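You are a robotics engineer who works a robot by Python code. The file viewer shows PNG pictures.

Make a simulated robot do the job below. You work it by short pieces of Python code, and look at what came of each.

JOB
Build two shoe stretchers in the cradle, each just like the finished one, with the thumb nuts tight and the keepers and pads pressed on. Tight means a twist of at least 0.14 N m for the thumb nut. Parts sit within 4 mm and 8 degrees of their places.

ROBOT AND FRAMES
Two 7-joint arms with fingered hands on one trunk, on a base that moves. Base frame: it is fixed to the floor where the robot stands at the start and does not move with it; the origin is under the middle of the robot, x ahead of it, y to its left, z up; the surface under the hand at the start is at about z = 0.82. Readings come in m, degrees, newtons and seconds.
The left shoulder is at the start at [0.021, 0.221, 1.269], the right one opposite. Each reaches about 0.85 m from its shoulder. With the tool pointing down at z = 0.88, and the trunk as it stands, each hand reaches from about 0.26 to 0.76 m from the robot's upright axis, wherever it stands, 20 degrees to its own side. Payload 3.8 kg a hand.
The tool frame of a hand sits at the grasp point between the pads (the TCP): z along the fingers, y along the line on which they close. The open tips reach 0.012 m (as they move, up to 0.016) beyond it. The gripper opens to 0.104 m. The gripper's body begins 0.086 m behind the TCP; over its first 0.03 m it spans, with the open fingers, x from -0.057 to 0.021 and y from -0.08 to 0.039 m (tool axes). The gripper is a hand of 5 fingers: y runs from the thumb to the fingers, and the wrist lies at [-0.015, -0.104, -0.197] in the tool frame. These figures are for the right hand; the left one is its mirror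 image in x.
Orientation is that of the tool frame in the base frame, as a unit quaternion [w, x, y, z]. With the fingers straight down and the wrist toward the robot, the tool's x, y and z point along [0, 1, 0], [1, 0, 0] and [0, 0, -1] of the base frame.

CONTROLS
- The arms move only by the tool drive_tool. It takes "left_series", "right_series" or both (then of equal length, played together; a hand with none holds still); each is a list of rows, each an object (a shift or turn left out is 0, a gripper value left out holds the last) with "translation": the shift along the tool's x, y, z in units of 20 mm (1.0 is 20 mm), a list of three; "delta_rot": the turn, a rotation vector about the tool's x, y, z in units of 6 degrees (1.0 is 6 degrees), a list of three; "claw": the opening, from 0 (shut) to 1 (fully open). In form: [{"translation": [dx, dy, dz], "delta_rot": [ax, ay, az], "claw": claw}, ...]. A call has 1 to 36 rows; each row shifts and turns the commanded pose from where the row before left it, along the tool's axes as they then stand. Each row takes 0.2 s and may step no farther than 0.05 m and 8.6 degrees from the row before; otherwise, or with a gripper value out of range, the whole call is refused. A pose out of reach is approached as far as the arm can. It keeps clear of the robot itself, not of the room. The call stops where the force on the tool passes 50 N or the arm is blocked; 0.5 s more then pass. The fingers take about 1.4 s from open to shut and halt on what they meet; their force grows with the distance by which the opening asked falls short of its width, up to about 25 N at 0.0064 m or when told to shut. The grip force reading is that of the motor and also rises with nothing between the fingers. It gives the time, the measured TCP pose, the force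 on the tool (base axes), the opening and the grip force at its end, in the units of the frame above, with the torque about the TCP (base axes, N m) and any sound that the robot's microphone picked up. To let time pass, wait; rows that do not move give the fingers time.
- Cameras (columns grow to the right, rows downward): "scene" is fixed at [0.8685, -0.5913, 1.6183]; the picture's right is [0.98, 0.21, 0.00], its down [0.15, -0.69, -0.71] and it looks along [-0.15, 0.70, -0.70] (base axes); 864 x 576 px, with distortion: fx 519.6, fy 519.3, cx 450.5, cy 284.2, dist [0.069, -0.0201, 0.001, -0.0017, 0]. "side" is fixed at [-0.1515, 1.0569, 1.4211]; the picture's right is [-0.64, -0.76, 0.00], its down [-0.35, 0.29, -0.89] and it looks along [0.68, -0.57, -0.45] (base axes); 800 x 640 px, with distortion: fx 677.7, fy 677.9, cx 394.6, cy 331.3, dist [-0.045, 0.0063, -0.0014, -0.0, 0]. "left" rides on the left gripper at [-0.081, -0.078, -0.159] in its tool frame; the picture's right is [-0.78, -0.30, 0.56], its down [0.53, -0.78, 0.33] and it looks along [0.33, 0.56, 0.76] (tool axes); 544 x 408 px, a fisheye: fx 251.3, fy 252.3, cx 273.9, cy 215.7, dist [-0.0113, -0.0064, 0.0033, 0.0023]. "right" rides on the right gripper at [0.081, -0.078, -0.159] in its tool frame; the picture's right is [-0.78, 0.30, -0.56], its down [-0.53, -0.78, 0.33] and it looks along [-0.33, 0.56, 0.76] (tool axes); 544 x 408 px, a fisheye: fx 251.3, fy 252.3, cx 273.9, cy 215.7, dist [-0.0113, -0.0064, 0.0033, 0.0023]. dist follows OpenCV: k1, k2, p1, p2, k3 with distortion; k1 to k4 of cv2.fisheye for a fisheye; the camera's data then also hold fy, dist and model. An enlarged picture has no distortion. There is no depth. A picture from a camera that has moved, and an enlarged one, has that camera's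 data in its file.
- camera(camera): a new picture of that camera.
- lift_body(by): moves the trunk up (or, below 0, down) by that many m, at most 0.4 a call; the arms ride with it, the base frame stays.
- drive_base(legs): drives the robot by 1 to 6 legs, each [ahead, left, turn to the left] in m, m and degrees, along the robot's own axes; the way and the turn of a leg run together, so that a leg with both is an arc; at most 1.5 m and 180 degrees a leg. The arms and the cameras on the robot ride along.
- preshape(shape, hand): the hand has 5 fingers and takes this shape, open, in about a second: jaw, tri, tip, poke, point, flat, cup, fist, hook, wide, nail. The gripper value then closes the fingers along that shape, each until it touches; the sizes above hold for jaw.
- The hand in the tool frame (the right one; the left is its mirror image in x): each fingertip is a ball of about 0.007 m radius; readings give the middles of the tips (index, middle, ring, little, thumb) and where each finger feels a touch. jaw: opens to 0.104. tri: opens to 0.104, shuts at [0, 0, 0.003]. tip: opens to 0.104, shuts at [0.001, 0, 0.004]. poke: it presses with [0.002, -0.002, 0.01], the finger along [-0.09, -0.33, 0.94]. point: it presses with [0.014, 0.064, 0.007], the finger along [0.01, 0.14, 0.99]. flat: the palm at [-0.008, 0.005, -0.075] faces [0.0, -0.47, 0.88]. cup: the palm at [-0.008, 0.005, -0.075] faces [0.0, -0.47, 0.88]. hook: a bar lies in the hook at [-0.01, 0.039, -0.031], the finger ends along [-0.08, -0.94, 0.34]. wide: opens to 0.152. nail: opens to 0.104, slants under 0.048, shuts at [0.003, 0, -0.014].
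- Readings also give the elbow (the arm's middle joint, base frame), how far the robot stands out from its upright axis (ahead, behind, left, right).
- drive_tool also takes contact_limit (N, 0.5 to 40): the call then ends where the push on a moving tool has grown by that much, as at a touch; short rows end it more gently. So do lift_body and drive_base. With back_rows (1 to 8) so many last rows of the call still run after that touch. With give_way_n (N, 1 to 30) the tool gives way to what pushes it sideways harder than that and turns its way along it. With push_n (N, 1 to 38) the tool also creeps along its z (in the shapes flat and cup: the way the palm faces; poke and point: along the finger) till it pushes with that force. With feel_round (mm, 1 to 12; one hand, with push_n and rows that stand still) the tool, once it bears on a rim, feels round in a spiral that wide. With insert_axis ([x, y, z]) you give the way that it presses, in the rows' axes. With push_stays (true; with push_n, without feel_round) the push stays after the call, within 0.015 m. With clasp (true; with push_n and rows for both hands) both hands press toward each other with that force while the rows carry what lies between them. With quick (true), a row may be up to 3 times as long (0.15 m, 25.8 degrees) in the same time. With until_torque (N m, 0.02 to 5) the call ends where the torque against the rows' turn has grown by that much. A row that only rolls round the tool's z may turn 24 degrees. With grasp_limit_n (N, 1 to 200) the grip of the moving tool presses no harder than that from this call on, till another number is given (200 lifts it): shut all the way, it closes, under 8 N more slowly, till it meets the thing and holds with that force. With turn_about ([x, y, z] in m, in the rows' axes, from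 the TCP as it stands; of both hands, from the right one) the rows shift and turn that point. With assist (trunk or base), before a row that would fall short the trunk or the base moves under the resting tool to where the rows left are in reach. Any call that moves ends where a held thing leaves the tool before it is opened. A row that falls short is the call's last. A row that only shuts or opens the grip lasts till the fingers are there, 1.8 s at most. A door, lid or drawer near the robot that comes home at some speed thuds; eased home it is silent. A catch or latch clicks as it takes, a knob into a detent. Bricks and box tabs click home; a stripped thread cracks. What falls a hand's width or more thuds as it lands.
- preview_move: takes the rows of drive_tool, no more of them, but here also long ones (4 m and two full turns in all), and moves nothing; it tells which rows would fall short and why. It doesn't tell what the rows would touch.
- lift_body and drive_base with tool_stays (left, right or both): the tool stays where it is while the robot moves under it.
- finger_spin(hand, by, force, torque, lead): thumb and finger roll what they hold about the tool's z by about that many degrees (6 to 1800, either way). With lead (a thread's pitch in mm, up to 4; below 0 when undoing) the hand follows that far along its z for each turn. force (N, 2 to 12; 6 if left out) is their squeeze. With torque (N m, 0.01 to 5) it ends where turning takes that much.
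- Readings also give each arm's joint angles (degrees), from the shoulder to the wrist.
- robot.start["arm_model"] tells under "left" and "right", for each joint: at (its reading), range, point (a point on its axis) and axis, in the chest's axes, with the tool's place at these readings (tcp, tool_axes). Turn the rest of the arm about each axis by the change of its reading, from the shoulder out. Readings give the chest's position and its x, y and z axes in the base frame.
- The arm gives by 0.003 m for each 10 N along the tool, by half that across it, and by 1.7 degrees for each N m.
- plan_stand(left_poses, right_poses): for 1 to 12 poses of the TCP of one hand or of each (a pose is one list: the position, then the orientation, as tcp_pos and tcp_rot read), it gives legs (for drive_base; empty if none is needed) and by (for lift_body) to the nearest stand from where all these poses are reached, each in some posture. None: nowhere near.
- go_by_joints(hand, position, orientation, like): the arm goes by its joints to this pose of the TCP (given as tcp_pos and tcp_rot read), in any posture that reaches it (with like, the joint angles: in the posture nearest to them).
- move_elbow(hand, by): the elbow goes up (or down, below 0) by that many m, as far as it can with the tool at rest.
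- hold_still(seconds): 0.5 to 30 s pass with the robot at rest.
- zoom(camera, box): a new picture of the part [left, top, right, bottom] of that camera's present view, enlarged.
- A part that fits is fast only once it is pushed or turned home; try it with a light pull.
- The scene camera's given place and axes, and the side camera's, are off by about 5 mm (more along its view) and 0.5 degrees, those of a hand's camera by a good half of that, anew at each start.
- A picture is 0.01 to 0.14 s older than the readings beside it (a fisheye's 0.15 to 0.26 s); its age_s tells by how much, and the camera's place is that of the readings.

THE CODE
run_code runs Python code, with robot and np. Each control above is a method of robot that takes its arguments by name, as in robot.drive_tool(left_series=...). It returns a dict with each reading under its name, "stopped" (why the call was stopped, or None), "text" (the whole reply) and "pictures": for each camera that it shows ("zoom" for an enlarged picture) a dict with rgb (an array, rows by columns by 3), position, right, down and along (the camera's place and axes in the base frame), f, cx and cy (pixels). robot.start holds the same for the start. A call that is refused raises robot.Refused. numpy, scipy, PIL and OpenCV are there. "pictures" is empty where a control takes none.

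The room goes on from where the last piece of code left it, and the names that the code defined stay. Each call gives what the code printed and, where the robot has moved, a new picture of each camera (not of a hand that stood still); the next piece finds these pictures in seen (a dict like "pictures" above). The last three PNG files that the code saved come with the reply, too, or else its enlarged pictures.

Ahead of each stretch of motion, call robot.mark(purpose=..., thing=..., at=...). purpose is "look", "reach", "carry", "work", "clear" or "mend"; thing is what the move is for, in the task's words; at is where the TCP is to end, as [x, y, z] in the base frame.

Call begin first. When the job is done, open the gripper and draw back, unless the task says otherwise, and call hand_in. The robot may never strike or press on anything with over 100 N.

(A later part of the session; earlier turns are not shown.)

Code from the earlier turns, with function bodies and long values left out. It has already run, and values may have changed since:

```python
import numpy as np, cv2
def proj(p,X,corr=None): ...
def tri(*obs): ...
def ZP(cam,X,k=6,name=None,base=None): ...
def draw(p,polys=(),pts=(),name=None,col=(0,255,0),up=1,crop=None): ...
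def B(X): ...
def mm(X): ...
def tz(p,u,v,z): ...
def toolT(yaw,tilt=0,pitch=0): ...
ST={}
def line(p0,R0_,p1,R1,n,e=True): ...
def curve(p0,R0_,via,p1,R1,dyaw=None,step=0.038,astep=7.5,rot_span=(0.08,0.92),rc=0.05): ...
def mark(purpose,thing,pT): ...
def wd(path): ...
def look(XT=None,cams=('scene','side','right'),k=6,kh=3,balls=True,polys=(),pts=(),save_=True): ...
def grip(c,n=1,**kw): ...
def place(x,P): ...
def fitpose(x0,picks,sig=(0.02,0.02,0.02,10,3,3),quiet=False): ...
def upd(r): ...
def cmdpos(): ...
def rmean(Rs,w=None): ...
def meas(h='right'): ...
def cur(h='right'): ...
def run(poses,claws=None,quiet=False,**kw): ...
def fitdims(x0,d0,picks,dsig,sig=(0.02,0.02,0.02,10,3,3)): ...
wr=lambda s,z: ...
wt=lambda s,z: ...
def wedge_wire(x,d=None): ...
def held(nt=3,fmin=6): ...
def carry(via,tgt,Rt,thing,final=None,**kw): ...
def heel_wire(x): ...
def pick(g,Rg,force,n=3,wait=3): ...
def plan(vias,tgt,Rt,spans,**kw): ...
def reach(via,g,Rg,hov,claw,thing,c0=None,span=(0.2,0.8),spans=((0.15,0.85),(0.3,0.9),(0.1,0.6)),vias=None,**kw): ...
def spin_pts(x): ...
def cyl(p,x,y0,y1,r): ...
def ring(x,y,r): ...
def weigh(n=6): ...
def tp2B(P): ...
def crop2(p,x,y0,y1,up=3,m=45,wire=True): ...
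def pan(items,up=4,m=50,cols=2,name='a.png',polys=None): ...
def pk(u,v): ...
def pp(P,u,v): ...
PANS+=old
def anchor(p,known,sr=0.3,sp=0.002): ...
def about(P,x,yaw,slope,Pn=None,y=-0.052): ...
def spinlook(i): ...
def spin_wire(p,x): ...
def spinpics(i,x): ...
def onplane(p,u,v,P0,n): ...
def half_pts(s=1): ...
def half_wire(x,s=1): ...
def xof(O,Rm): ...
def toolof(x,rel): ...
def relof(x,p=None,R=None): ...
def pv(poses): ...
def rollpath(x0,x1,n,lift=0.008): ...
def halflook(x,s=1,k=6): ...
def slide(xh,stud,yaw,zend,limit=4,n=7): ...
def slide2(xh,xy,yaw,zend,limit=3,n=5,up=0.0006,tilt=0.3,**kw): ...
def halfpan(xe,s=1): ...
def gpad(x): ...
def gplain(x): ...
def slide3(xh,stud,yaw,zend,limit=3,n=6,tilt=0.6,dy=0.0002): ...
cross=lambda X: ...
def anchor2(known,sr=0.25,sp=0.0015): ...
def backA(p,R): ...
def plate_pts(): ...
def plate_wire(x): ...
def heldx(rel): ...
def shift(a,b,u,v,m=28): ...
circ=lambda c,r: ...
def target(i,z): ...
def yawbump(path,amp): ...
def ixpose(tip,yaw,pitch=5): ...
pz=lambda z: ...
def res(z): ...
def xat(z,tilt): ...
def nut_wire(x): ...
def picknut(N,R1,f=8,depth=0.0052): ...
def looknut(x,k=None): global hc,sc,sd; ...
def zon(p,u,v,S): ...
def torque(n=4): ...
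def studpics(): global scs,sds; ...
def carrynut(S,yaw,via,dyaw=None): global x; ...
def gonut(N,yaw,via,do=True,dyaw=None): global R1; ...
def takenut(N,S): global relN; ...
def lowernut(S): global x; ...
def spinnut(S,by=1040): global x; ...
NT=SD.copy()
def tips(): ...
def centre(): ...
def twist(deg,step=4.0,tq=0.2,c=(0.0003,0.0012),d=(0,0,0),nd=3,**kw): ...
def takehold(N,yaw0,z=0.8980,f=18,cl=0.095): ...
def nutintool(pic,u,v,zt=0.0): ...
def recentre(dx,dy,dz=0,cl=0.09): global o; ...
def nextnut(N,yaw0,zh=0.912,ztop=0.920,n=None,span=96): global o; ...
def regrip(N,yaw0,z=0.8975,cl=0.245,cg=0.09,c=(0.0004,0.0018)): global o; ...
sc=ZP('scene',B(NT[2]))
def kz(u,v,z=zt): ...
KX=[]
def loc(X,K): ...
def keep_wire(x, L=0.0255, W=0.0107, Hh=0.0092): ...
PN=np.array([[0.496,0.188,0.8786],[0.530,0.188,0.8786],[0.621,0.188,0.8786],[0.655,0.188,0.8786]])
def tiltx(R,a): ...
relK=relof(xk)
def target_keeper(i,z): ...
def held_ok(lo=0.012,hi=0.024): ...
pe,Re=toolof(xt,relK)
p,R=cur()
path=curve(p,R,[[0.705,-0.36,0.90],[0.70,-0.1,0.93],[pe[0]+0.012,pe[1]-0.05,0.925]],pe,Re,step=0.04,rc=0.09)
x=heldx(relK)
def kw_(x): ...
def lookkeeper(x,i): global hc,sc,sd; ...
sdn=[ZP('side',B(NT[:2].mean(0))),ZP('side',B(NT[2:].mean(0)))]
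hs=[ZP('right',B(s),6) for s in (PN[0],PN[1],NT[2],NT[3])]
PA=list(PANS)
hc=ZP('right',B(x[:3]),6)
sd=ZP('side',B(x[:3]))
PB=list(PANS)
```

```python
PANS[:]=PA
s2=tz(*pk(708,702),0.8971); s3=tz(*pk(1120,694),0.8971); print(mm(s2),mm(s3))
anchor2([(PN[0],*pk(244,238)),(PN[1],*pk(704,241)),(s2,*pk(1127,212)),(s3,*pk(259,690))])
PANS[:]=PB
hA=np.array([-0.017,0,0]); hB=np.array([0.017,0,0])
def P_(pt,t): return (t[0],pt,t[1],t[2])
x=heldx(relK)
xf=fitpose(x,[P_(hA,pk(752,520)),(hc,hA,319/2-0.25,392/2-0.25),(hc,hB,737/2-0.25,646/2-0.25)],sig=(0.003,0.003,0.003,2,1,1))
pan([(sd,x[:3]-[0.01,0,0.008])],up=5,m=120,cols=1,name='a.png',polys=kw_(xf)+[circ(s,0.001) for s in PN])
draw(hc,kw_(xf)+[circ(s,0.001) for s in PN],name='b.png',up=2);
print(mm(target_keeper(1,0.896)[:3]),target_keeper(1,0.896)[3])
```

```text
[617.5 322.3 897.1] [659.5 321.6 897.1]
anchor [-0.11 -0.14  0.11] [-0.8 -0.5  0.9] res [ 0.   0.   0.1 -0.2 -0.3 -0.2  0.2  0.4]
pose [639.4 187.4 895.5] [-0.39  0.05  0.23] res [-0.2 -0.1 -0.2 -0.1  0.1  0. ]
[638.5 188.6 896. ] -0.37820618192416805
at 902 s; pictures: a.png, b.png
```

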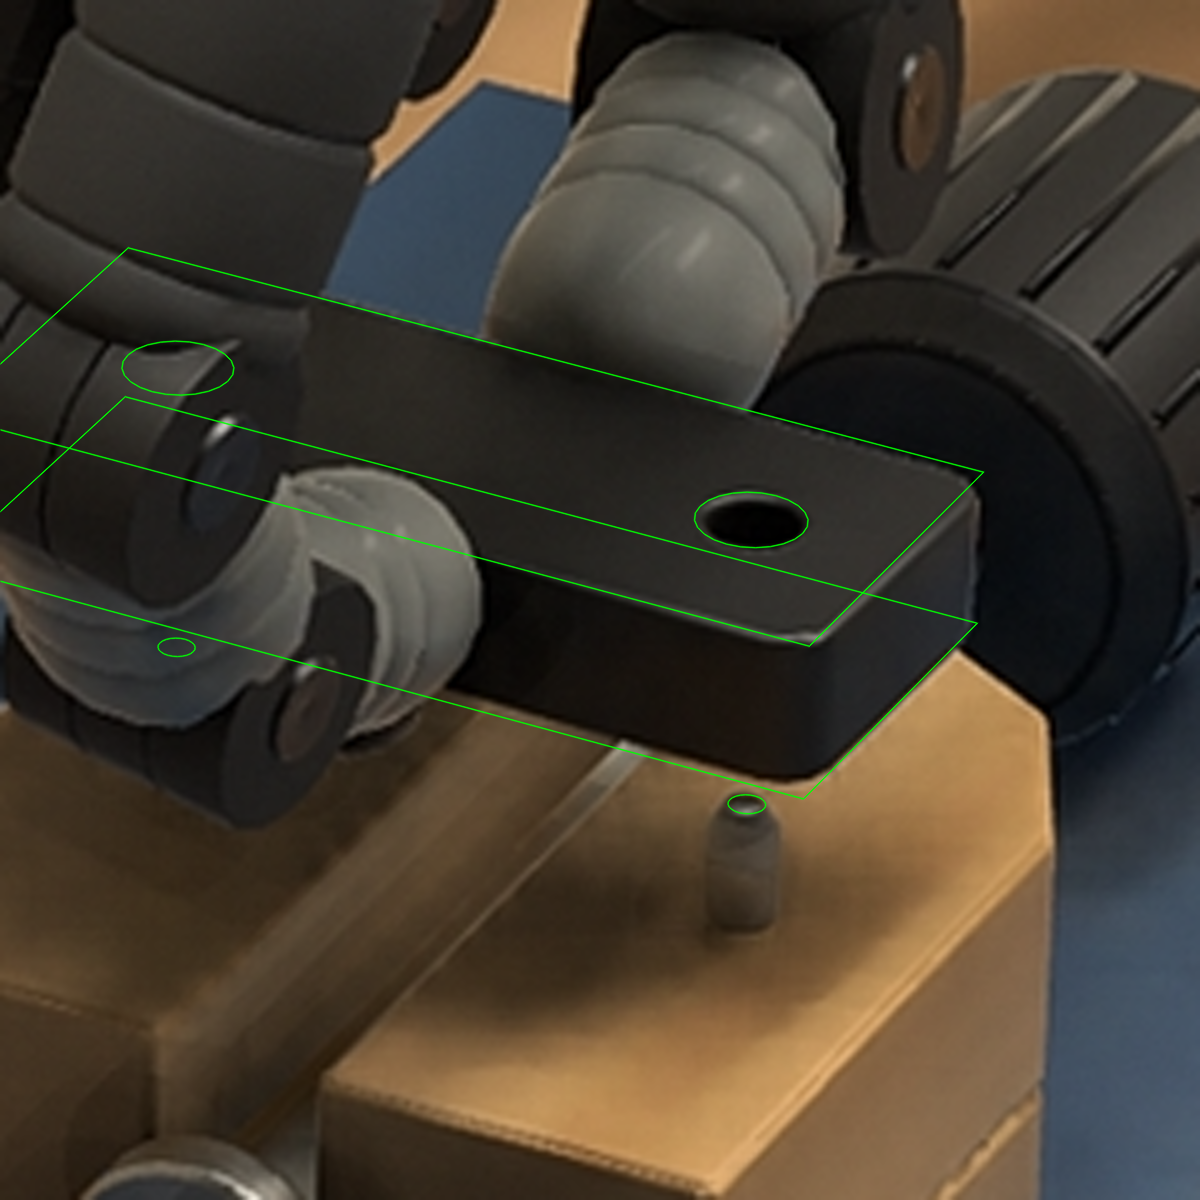

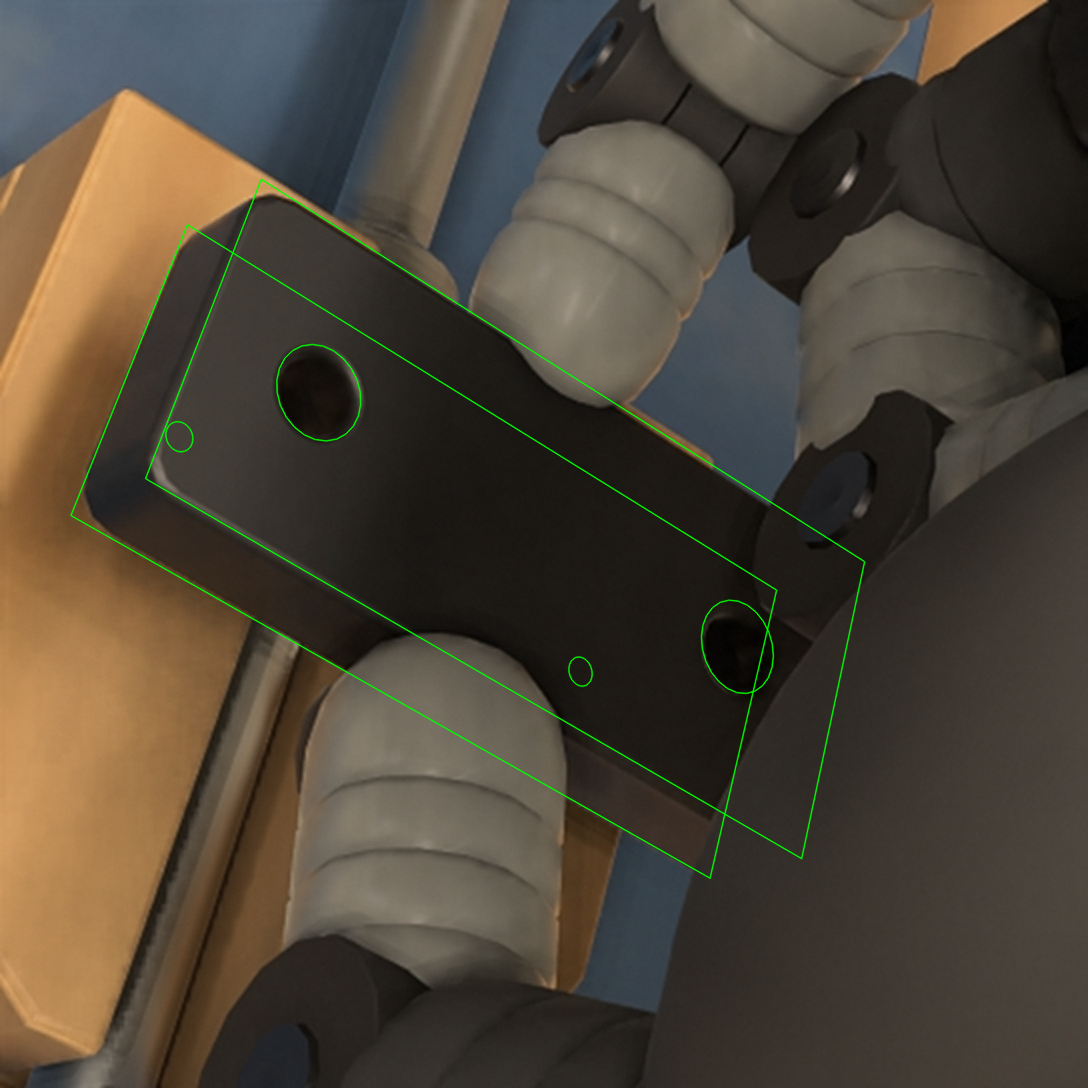

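```python
relK=relof(xf)
def lowerkeeper(i,zs=(0.892,0.8895,0.888,0.8865,0.885,0.8835,0.882,0.8805),cl=4):
    global x
    x=heldx(relK); zs=[z for z in zs if z<x[2]-0.0005]
    r=run([toolof(target_keeper(i,z),relK) for z in zs],contact_limit=cl)
    x=heldx(relK); print(mm(x[:3]),np.round(x[3:],2)); return r
r=lowerkeeper(1)
def look2(x):
    global sd,hc
    hc=ZP('right',B(x[:3]),6); sd=ZP('side',B(x[:3]))
    pan([(sd,x[:3]-[0.005,0,0.008])],up=4,m=130,cols=1,name='a.png',polys=kw_(x)+[circ(s,0.001) for s in PN])
    draw(hc,kw_(x),name='b.png',up=1.5)
look2(x)
```

```text
t 903.9 stop: None | tcp [640.1 189.4 864.9] yaw 89.5 lean [-1.9 -0.2] F [ 0.7 -0.7  1.3] M [0.04 0.01 0.01] w 0.0171 g 7.7
   q [31.9, 82.2, -40.9, 106.9, 87.1, -39.4, -13.7] elbow [ 0.572 -0.232  1.132] chest z 1.1818
   > right_touch: [[0.0016, 0.0109, -0.0102], -, -, -, [0.0006, -0.0108, -0.0118]]
   > right joints allow a turn about the tool's z of: [170.0, -160.0]
[638.4 188.4 880.2] [-0.36  0.01 -0.01]
at 904 s; pictures: scene, right, side, a.png, b.png
```

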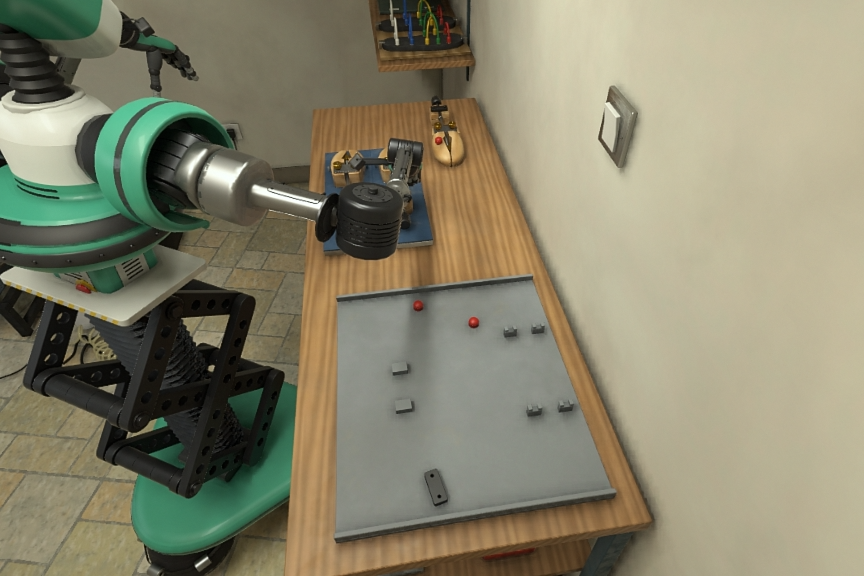

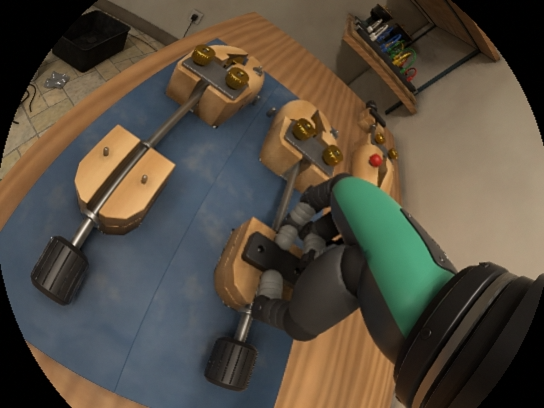

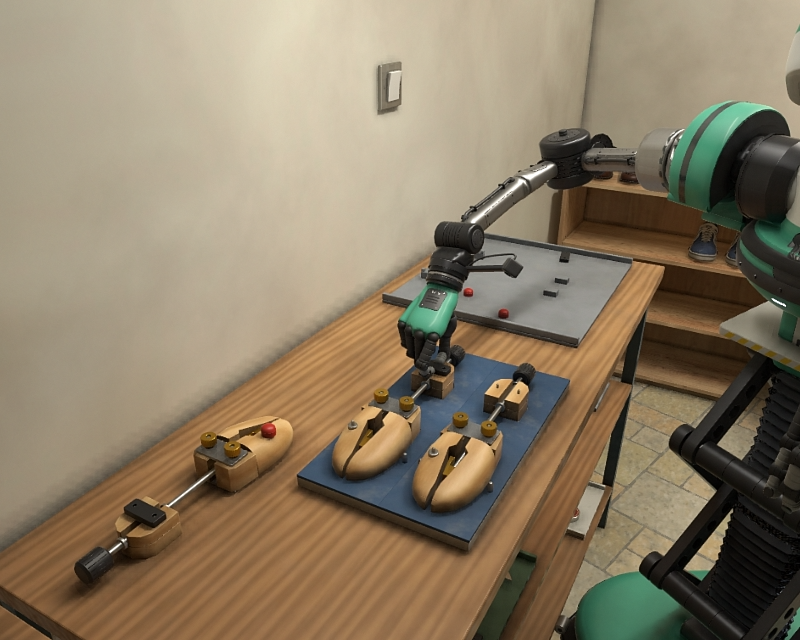

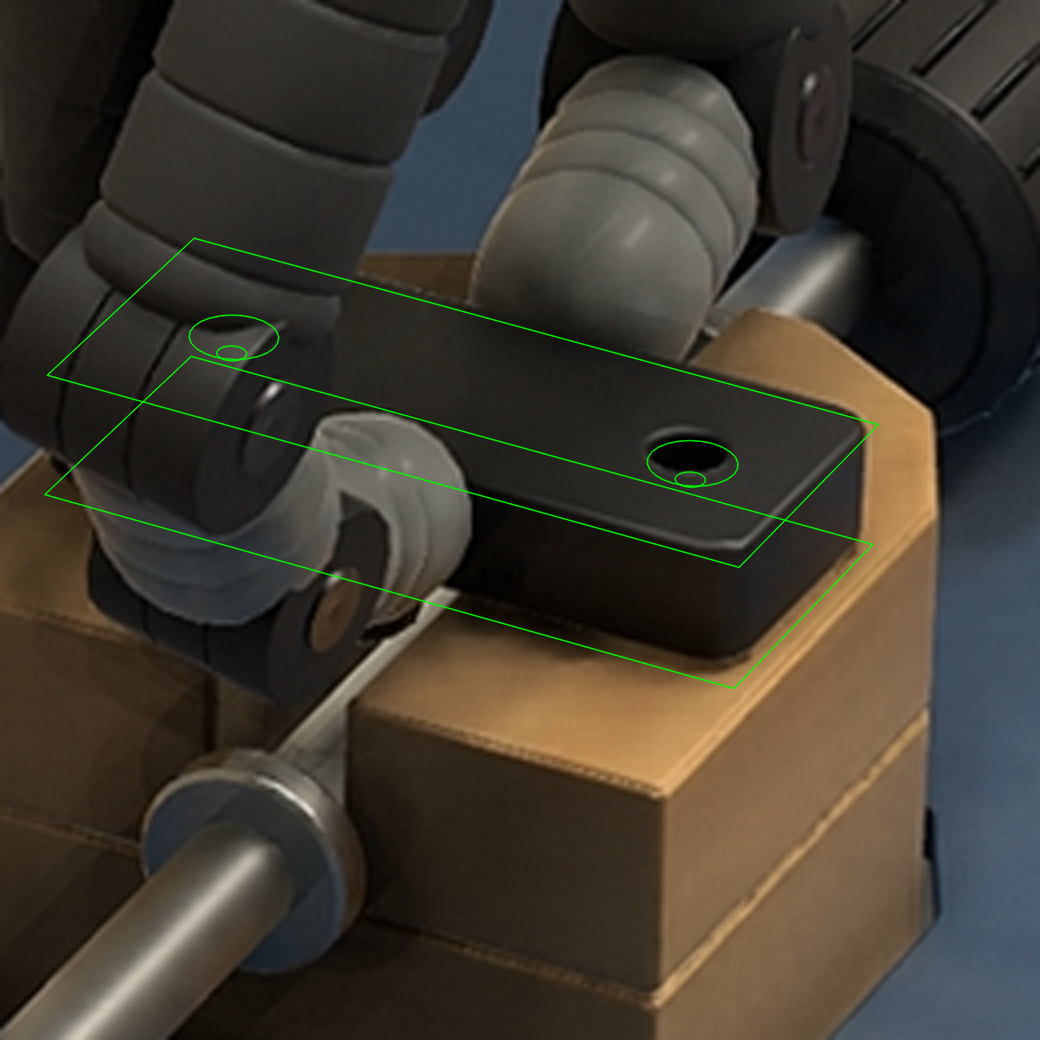

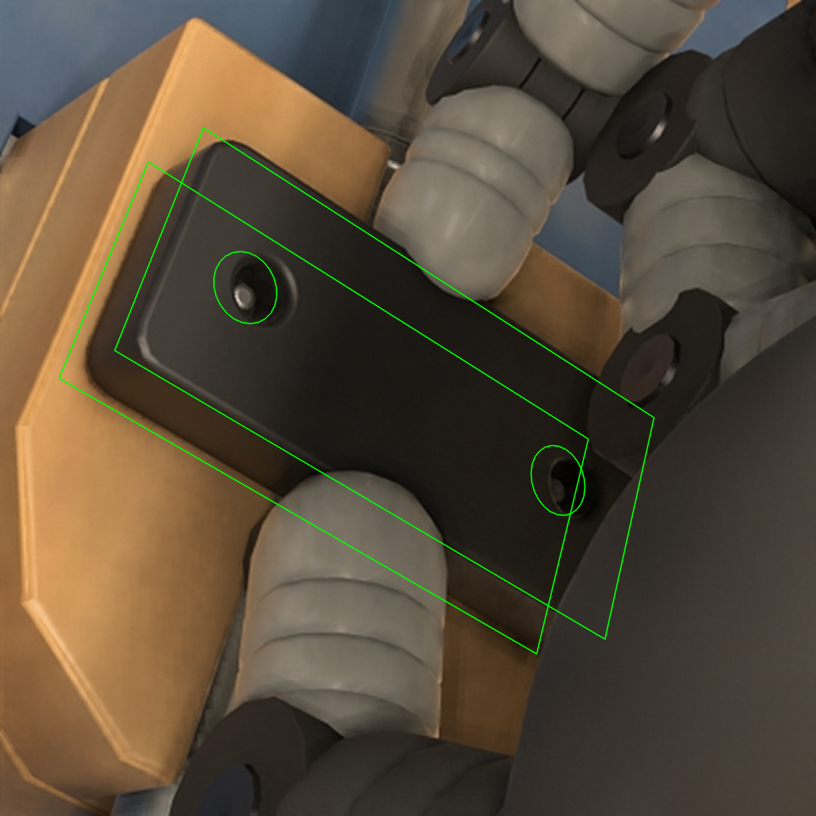

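```python
p,R=cur(); K=KX[1]; xk=np.r_[K[:3],K[3],0,0]
NP=np.array([0.0015,-0.0004,-0.0065])
R1=tiltx(toolT(K[3]+90),-1.7); p1=np.r_[K[:2],0.828]-R1@NP; ph=p1+[0,0,0.016]
q=p+[0,0,0.02]
path=[(p+[0,0,0.003],R),(p+[0,0,0.01],R),(q,R)]+curve(q,R,[p+[0.008,-0.02,0.045],[0.70,-0.08,0.93],[0.68,-0.36,0.92],[ph[0]+0.008,ph[1]+0.025,0.88]],ph,R1,step=0.045,rc=0.09)
ok=pv(path+[(p1,R1)]); print(len(path),min(wd(path)),max(wd(path)))
if ok:
    mark('clear','keeper',q)
    r=run([(p+[0,0,0.0005],R)]*2,[0.27,0.27])
    mark('reach','keeper',p1)
    r=run(path+[path[-1]]*2,[0.27,0.27]+[0.31]*len(path),grasp_limit_n=6)
    o=look(K[:3],cams=('scene','side','right'),kh=4,polys=keep_wire(xk))
```

```text
preview(27): every row is in reach
25 0.36 0.51
t 905.3 stop: None | tcp [640.1 189.4 865.2] yaw 89.5 lean [-2.  -0.2] F [-0.1 -1.1 -0.5] M [-0.02  0.01  0.01] w 0.0276 g 0.1
   q [31.9, 82.1, -40.9, 106.8, 87.0, -39.5, -13.7] elbow [ 0.572 -0.232  1.132] chest z 1.1818
   > right joints allow a turn about the tool's z of: [170.0, -160.0]
t 912.1 stop: None | tcp [ 627.4 -520.6  836.8] yaw 11.2 lean [-1.8 -0.1] F [ 0.4  0.3 -0.1] M [0.04 0.01 0.  ] w 0.0325 g 0.0
   q [-39.3, 12.2, 102.2, 82.1, 71.8, -75.2, -49.5] elbow [ 0.272 -0.339  0.986] chest z 1.1833
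   > right_mean force: [0.15, -0.46, -0.39]
   > right joints allow a turn about the tool's z of: [210.0, -80.0]
at 912 s; pictures: scene, right, side, a.png, b.png, c.png
```

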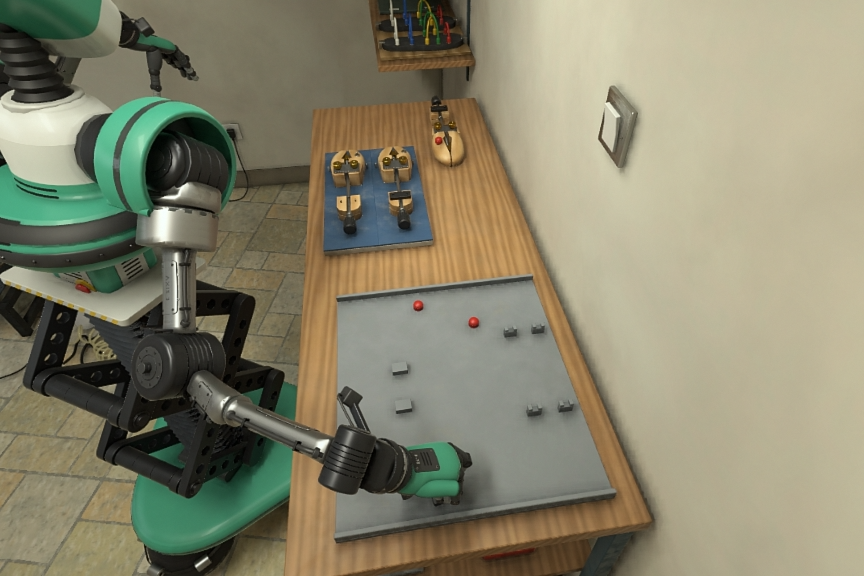

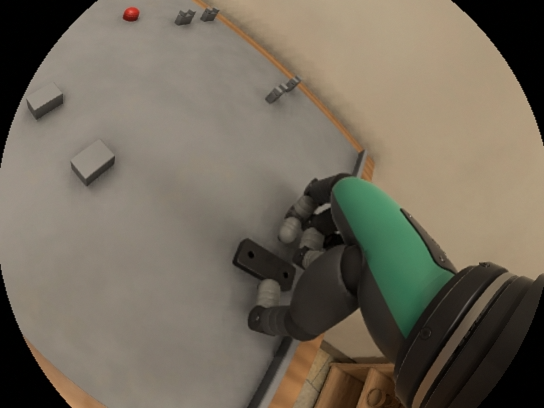

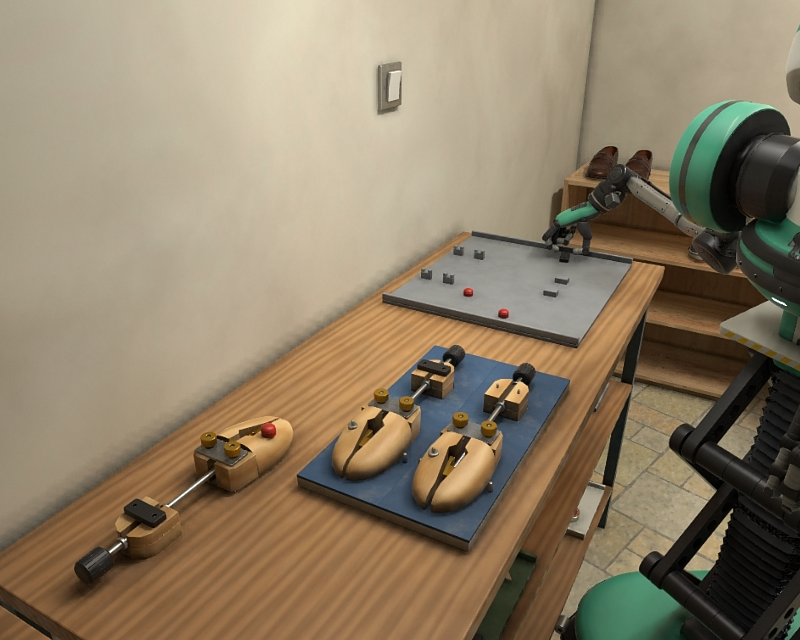

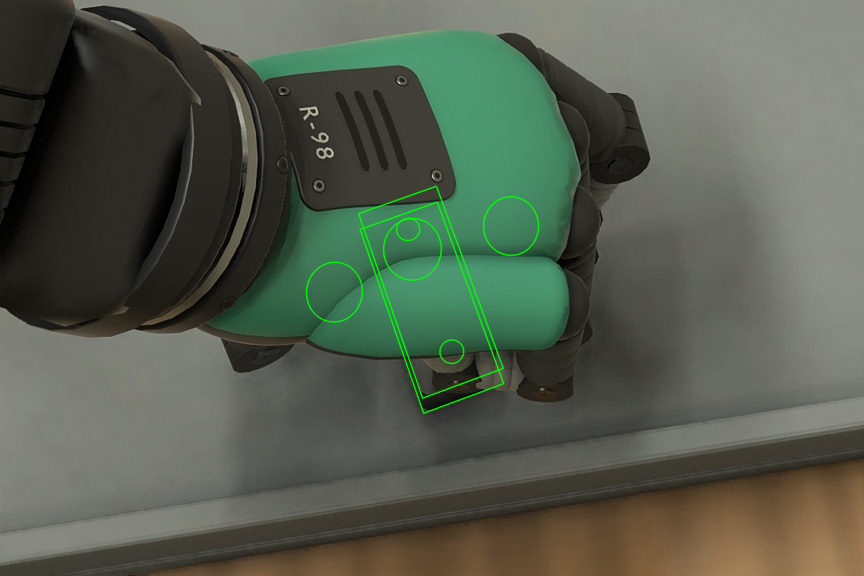

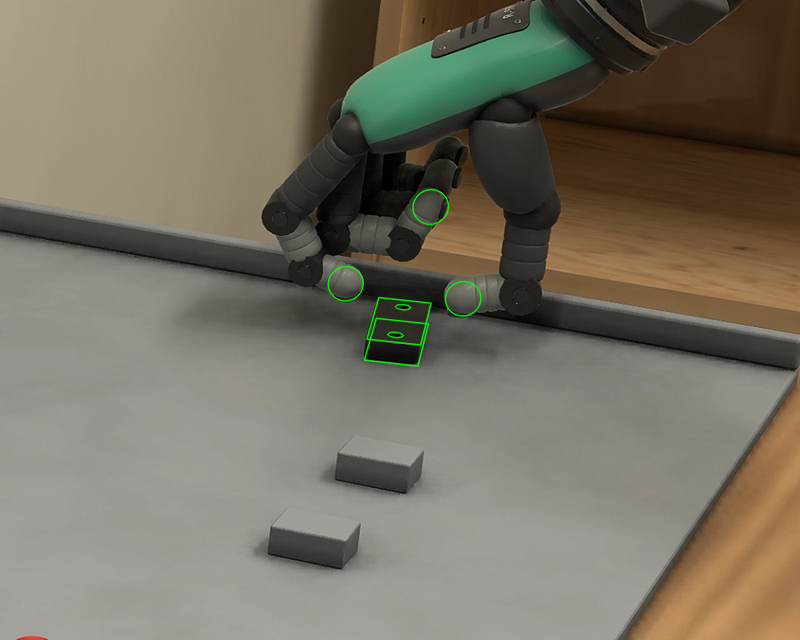

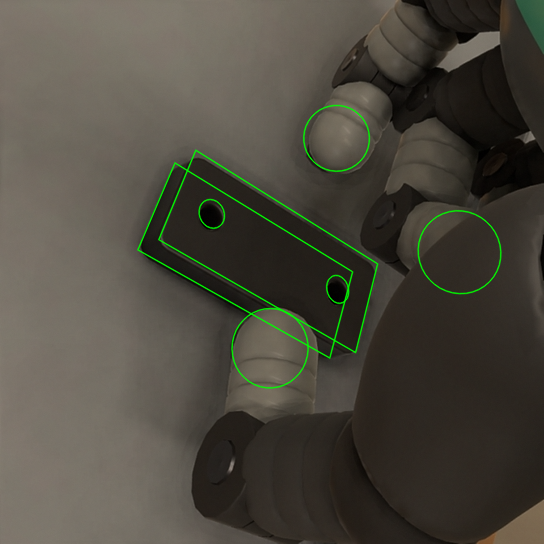

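```python
p,R=cur()
r=run(line(p,R,p1+[0,0,0.003],R1,4)+[(p1+[0,0,0.001],R1),(p1-[0,0,0.001],R1),(p1-[0,0,0.003],R1)],contact_limit=3)
if r['stopped'] and cur()[0][2]<0.8235:
    r=grip(0,2,grasp_limit_n=6,push_n=2.5)
    print(np.round(np.array(ST['right_fingertips'])*1000,1)[[0,4]])
    if held_ok():
        relK=relof(xk)
        xt=target_keeper(0,0.896); pe,Re=toolof(xt,relK)
        p,R=cur(); q=p+[0,0,0.028]
        via=[[0.64,-0.47,0.90],[0.70,-0.2,0.93],[0.64,0.03,0.935],[pe[0]+0.02,pe[1]-0.04,0.925]]
        path=curve(q,R,via,pe,Re,step=0.04,rc=0.09)
        ok=pv([(p+[0,0,0.008],R),(q,R)]+path+[(pe-[0,0,0.018],Re)]); print(len(path),wd(path))
        mark('carry','keeper',pe-[0,0,0.015])
        r=run([(p+[0,0,0.004],R),(p+[0,0,0.011],R),(p+[0,0,0.019],R),(q,R)],grasp_limit_n=7)
        x=heldx(relK); o=look(x[:3],cams=('side','right'),kh=5,polys=keep_wire(x))
```

```text
t 913.8 stop: None | tcp [ 629.  -522.3  819.3] yaw 11.2 lean [-1.7 -0. ] F [0.7 0.5 1.6] M [-0.02  0.04 -0.03] w 0.0324 g 0.0
   q [-38.5, 12.7, 101.3, 79.5, 71.5, -73.7, -51.4] elbow [ 0.279 -0.339  0.987] chest z 1.1834
   > right_touch: [-, -, -, -, [-0.0002, -0.026, -0.0071]]
   > right joints allow a turn about the tool's z of: [210.0, -70.0]
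at 914 s; pictures: scene, right, side
```

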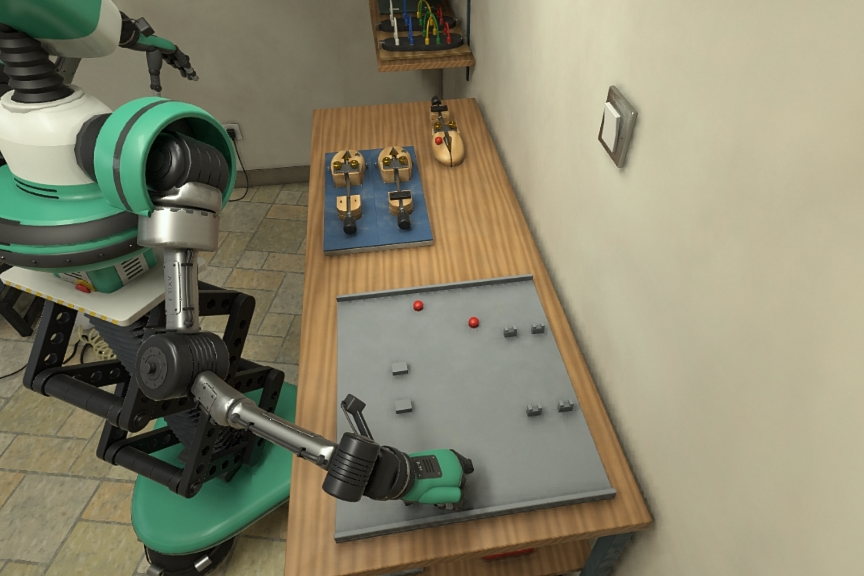

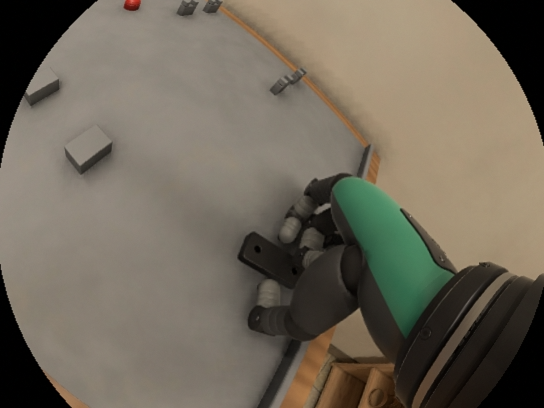

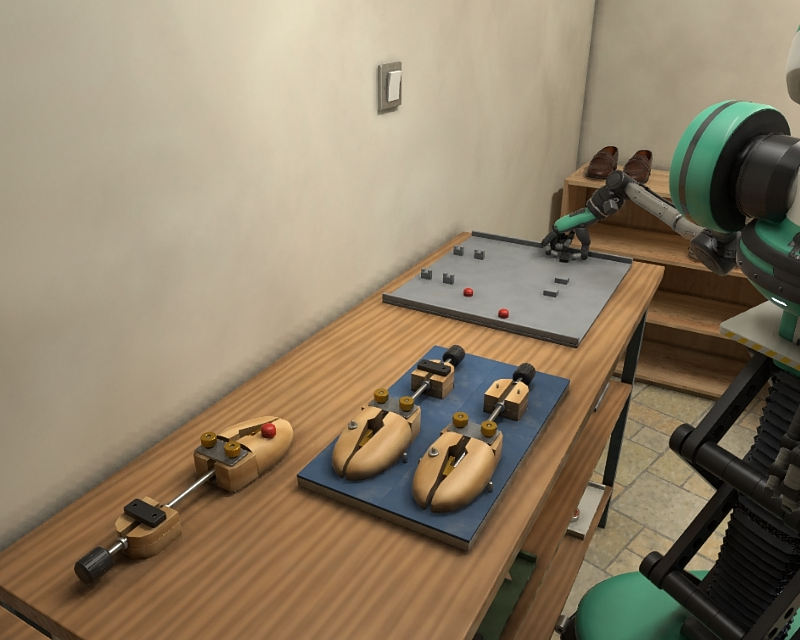

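```python
r=grip(0,2,grasp_limit_n=6,push_n=2.8)
print(np.round(np.array(ST['right_fingertips'])*1000,1)[[0,4]])
if held_ok():
    relK=relof(xk)
    xt=target_keeper(0,0.896); pe,Re=toolof(xt,relK)
    p,R=cur(); q=p+[0,0,0.028]
    via=[[0.64,-0.47,0.90],[0.70,-0.2,0.93],[0.64,0.03,0.935],[pe[0]+0.02,pe[1]-0.04,0.925]]
    path=curve(q,R,via,pe,Re,step=0.04,rc=0.09)
    ok=pv([(p+[0,0,0.008],R),(q,R)]+path+[(pe-[0,0,0.018],Re)]); print(len(path),wd(path))
    mark('carry','keeper',pe-[0,0,0.015])
    r=run([(p+[0,0,0.004],R),(p+[0,0,0.011],R),(p+[0,0,0.019],R),(q,R)],grasp_limit_n=7)
    x=heldx(relK); o=look(x[:3],cams=('side','right'),kh=5,polys=keep_wire(x))
```

```text
t 915.7 stop: None | tcp [ 629.8 -522.8  820.4] yaw 11.2 lean [-1.7 -0. ] F [-0.7 -0.6  3.3] M [-0.    0.05  0.02] w 0.0176 g 5.7
   q [-38.5, 12.7, 101.3, 79.5, 71.5, -73.7, -51.4] elbow [ 0.278 -0.338  0.986] chest z 1.1833
   > right_mean force: [-0.49, -0.55, 2.96]
   > right_touch: [[0.0005, 0.0106, -0.011], -, -, -, [0.0017, -0.0124, -0.0105]]
   > right joints allow a turn about the tool's z of: [210.0, -70.0]
[[  3.1  16.1 -14.1]
 [  3.  -16.3 -14.8]]
preview(30): every row is in reach
26 [0.5  0.48 0.47 0.45 0.44 0.42 0.41 0.4  0.39 0.38 0.37 0.36 0.35 0.34 0.33 0.32 0.32 0.31 0.31 0.3  0.3  0.3  0.3  0.31 0.31 0.32]
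t 917.0 stop: None | tcp [ 629.5 -522.6  848.2] yaw 11.2 lean [-1.7 -0.1] F [ 0.6  0.2 -0.2] M [ 0.01 -0.04 -0.02] w 0.0174 g 7.0
   q [-40.3, 12.9, 102.8, 82.2, 72.3, -76.0, -48.6] elbow [ 0.276 -0.344  0.992] chest z 1.1833
   > right_touch: [[0.0015, 0.0106, -0.011], -, -, -, [0.0011, -0.0111, -0.0117]]
   > right joints allow a turn about the tool's z of: [210.0, -80.0]
at 917 s; pictures: scene, right, side, a.png, b.png
```

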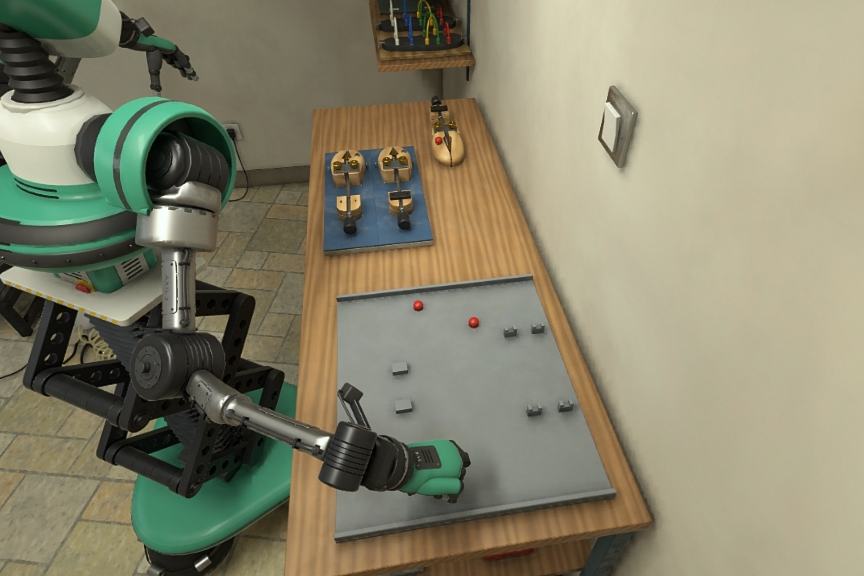

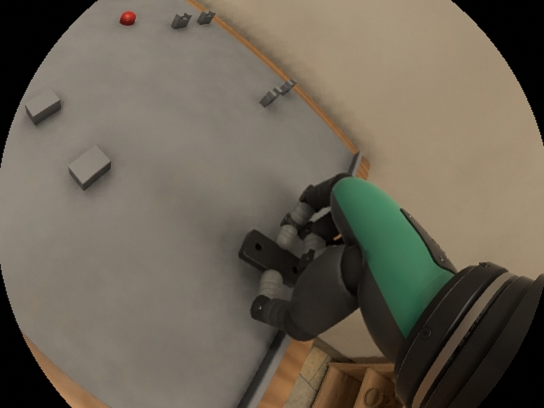

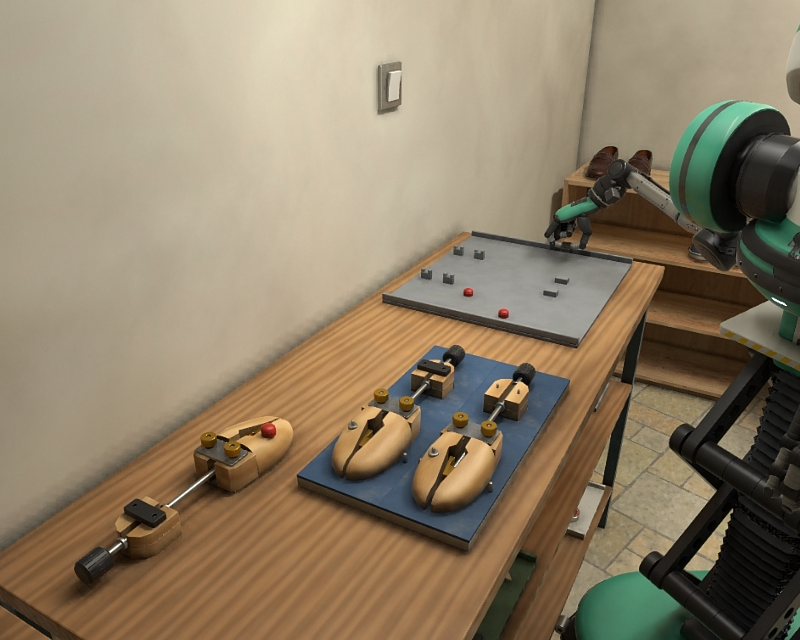

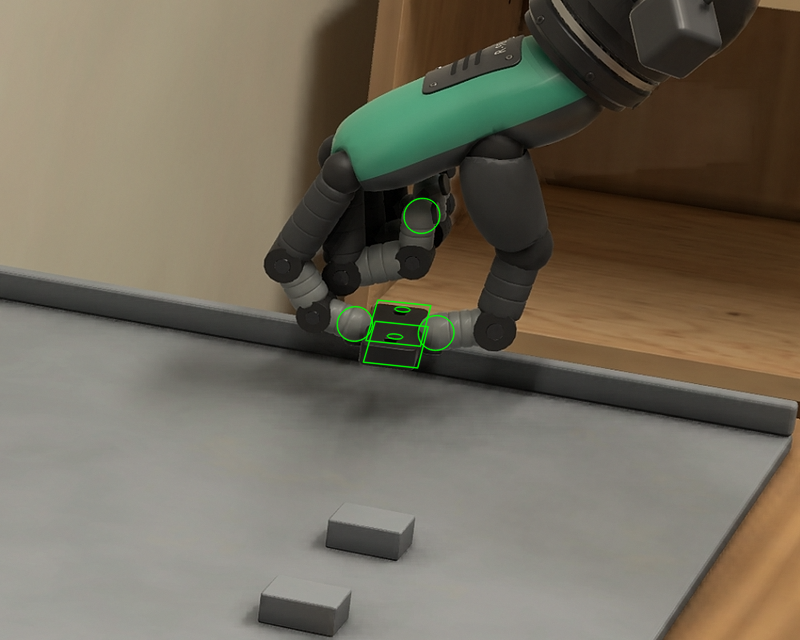

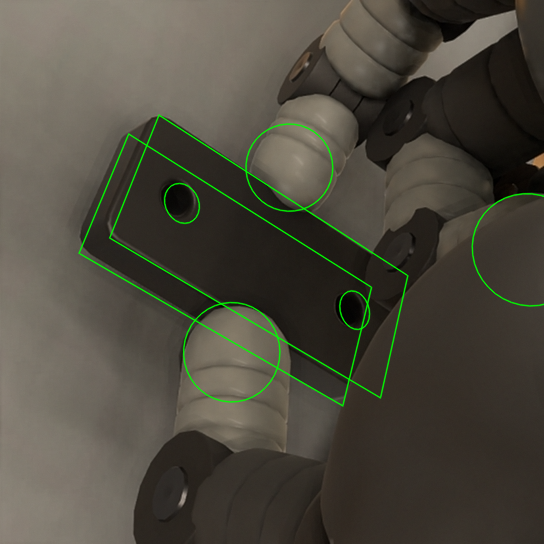

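```python
p,R=cur()
path=curve(p,R,via,pe,Re,step=0.04,rc=0.09)
r=run(path+[path[-1]]*2)
x=heldx(relK); print(mm(x[:3]),x[3:]); lookkeeper(x,0)
```

```text
t 922.7 stop: None | tcp [515.9 192.3 880.1] yaw 89.3 lean [-1.6 -0. ] F [0.5 0.5 0. ] M [-0.02  0.02 -0.02] w 0.0167 g 6.7
   q [-1.4, 50.9, 0.5, 129.6, 53.8, -69.0, 0.0] elbow [ 0.501 -0.238  0.992] chest z 1.1833
   > right_mean force: [0.06, 0.58, 0.57]
   > right_touch: [[0.0016, 0.0114, -0.0106], -, -, -, [0.0012, -0.0116, -0.0115]]
   > right joints allow a turn about the tool's z of: [80.0, -190.0]
[513.2 190.8 896.9] [-0.7094 -0.0752 -0.0096]
at 923 s; pictures: scene, right, side, a.png, b.png
```

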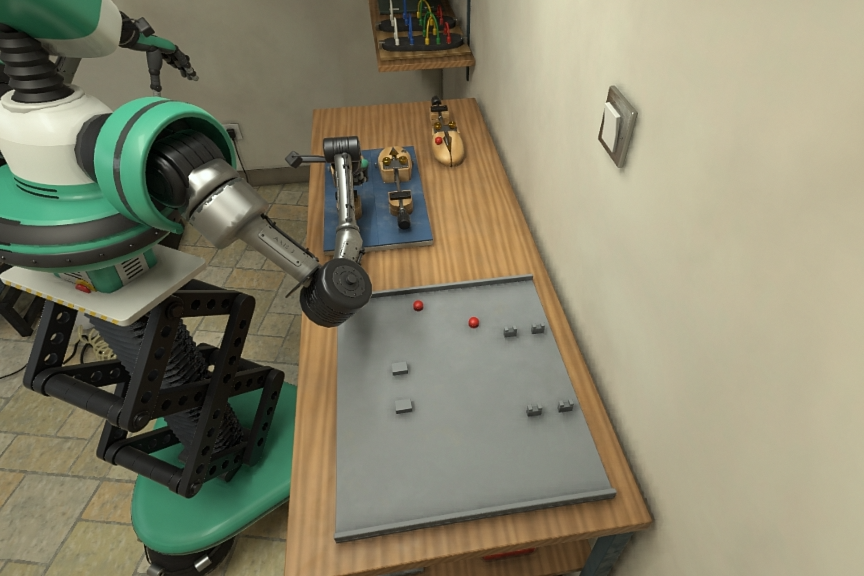

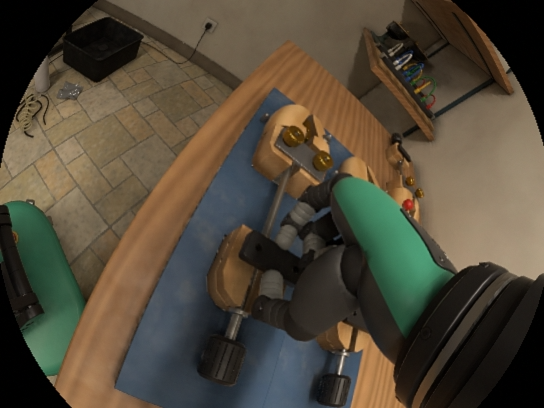

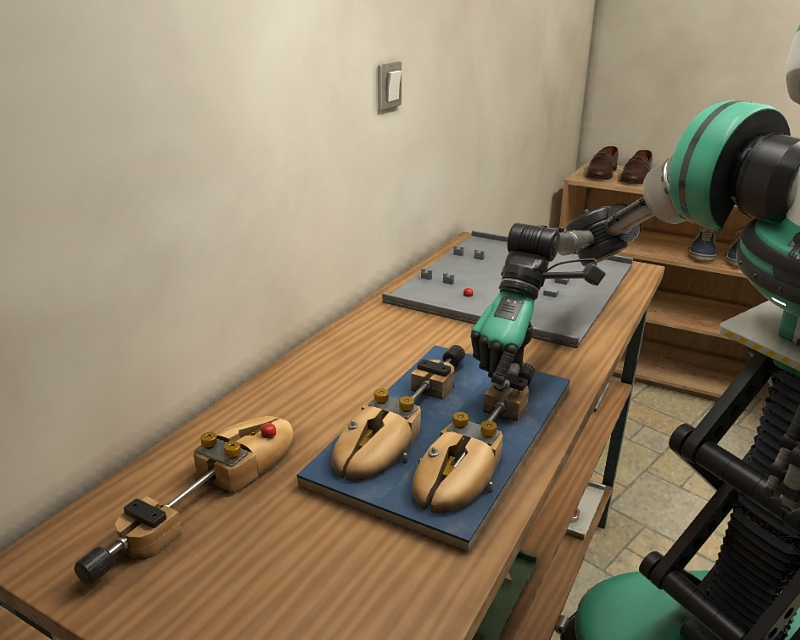

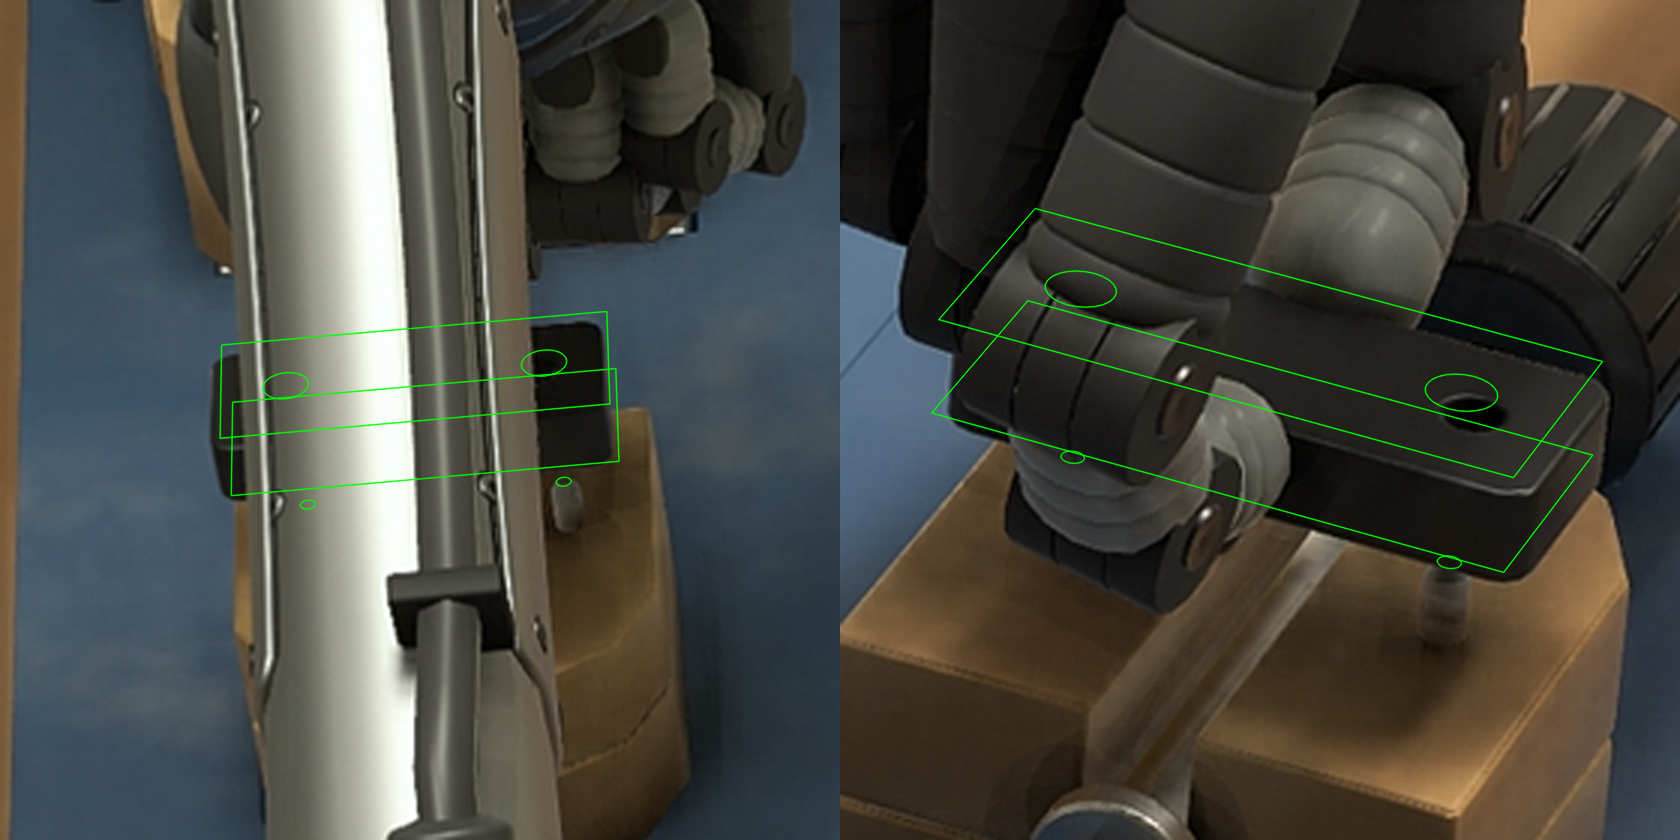

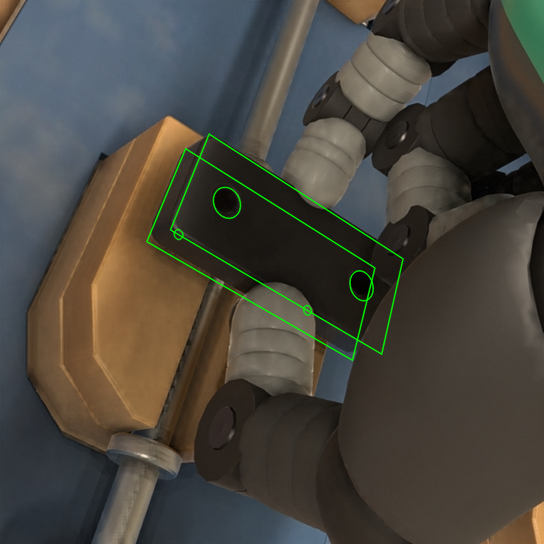

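```python
def bright(p,g=0.55):
    q=dict(p); q['rgb']=(255*(p['rgb']/255.)**g).astype(np.uint8); return q
pA=place(x,hA); pB=place(x,hB)
pan([(bright(sc),pA),(bright(sc),pB),(bright(sd),pA),(bright(sd),pB)],up=7,m=55,cols=2,name='a.png',polys=kw_(x))
```

```text
at 923 s; pictures: a.png
```

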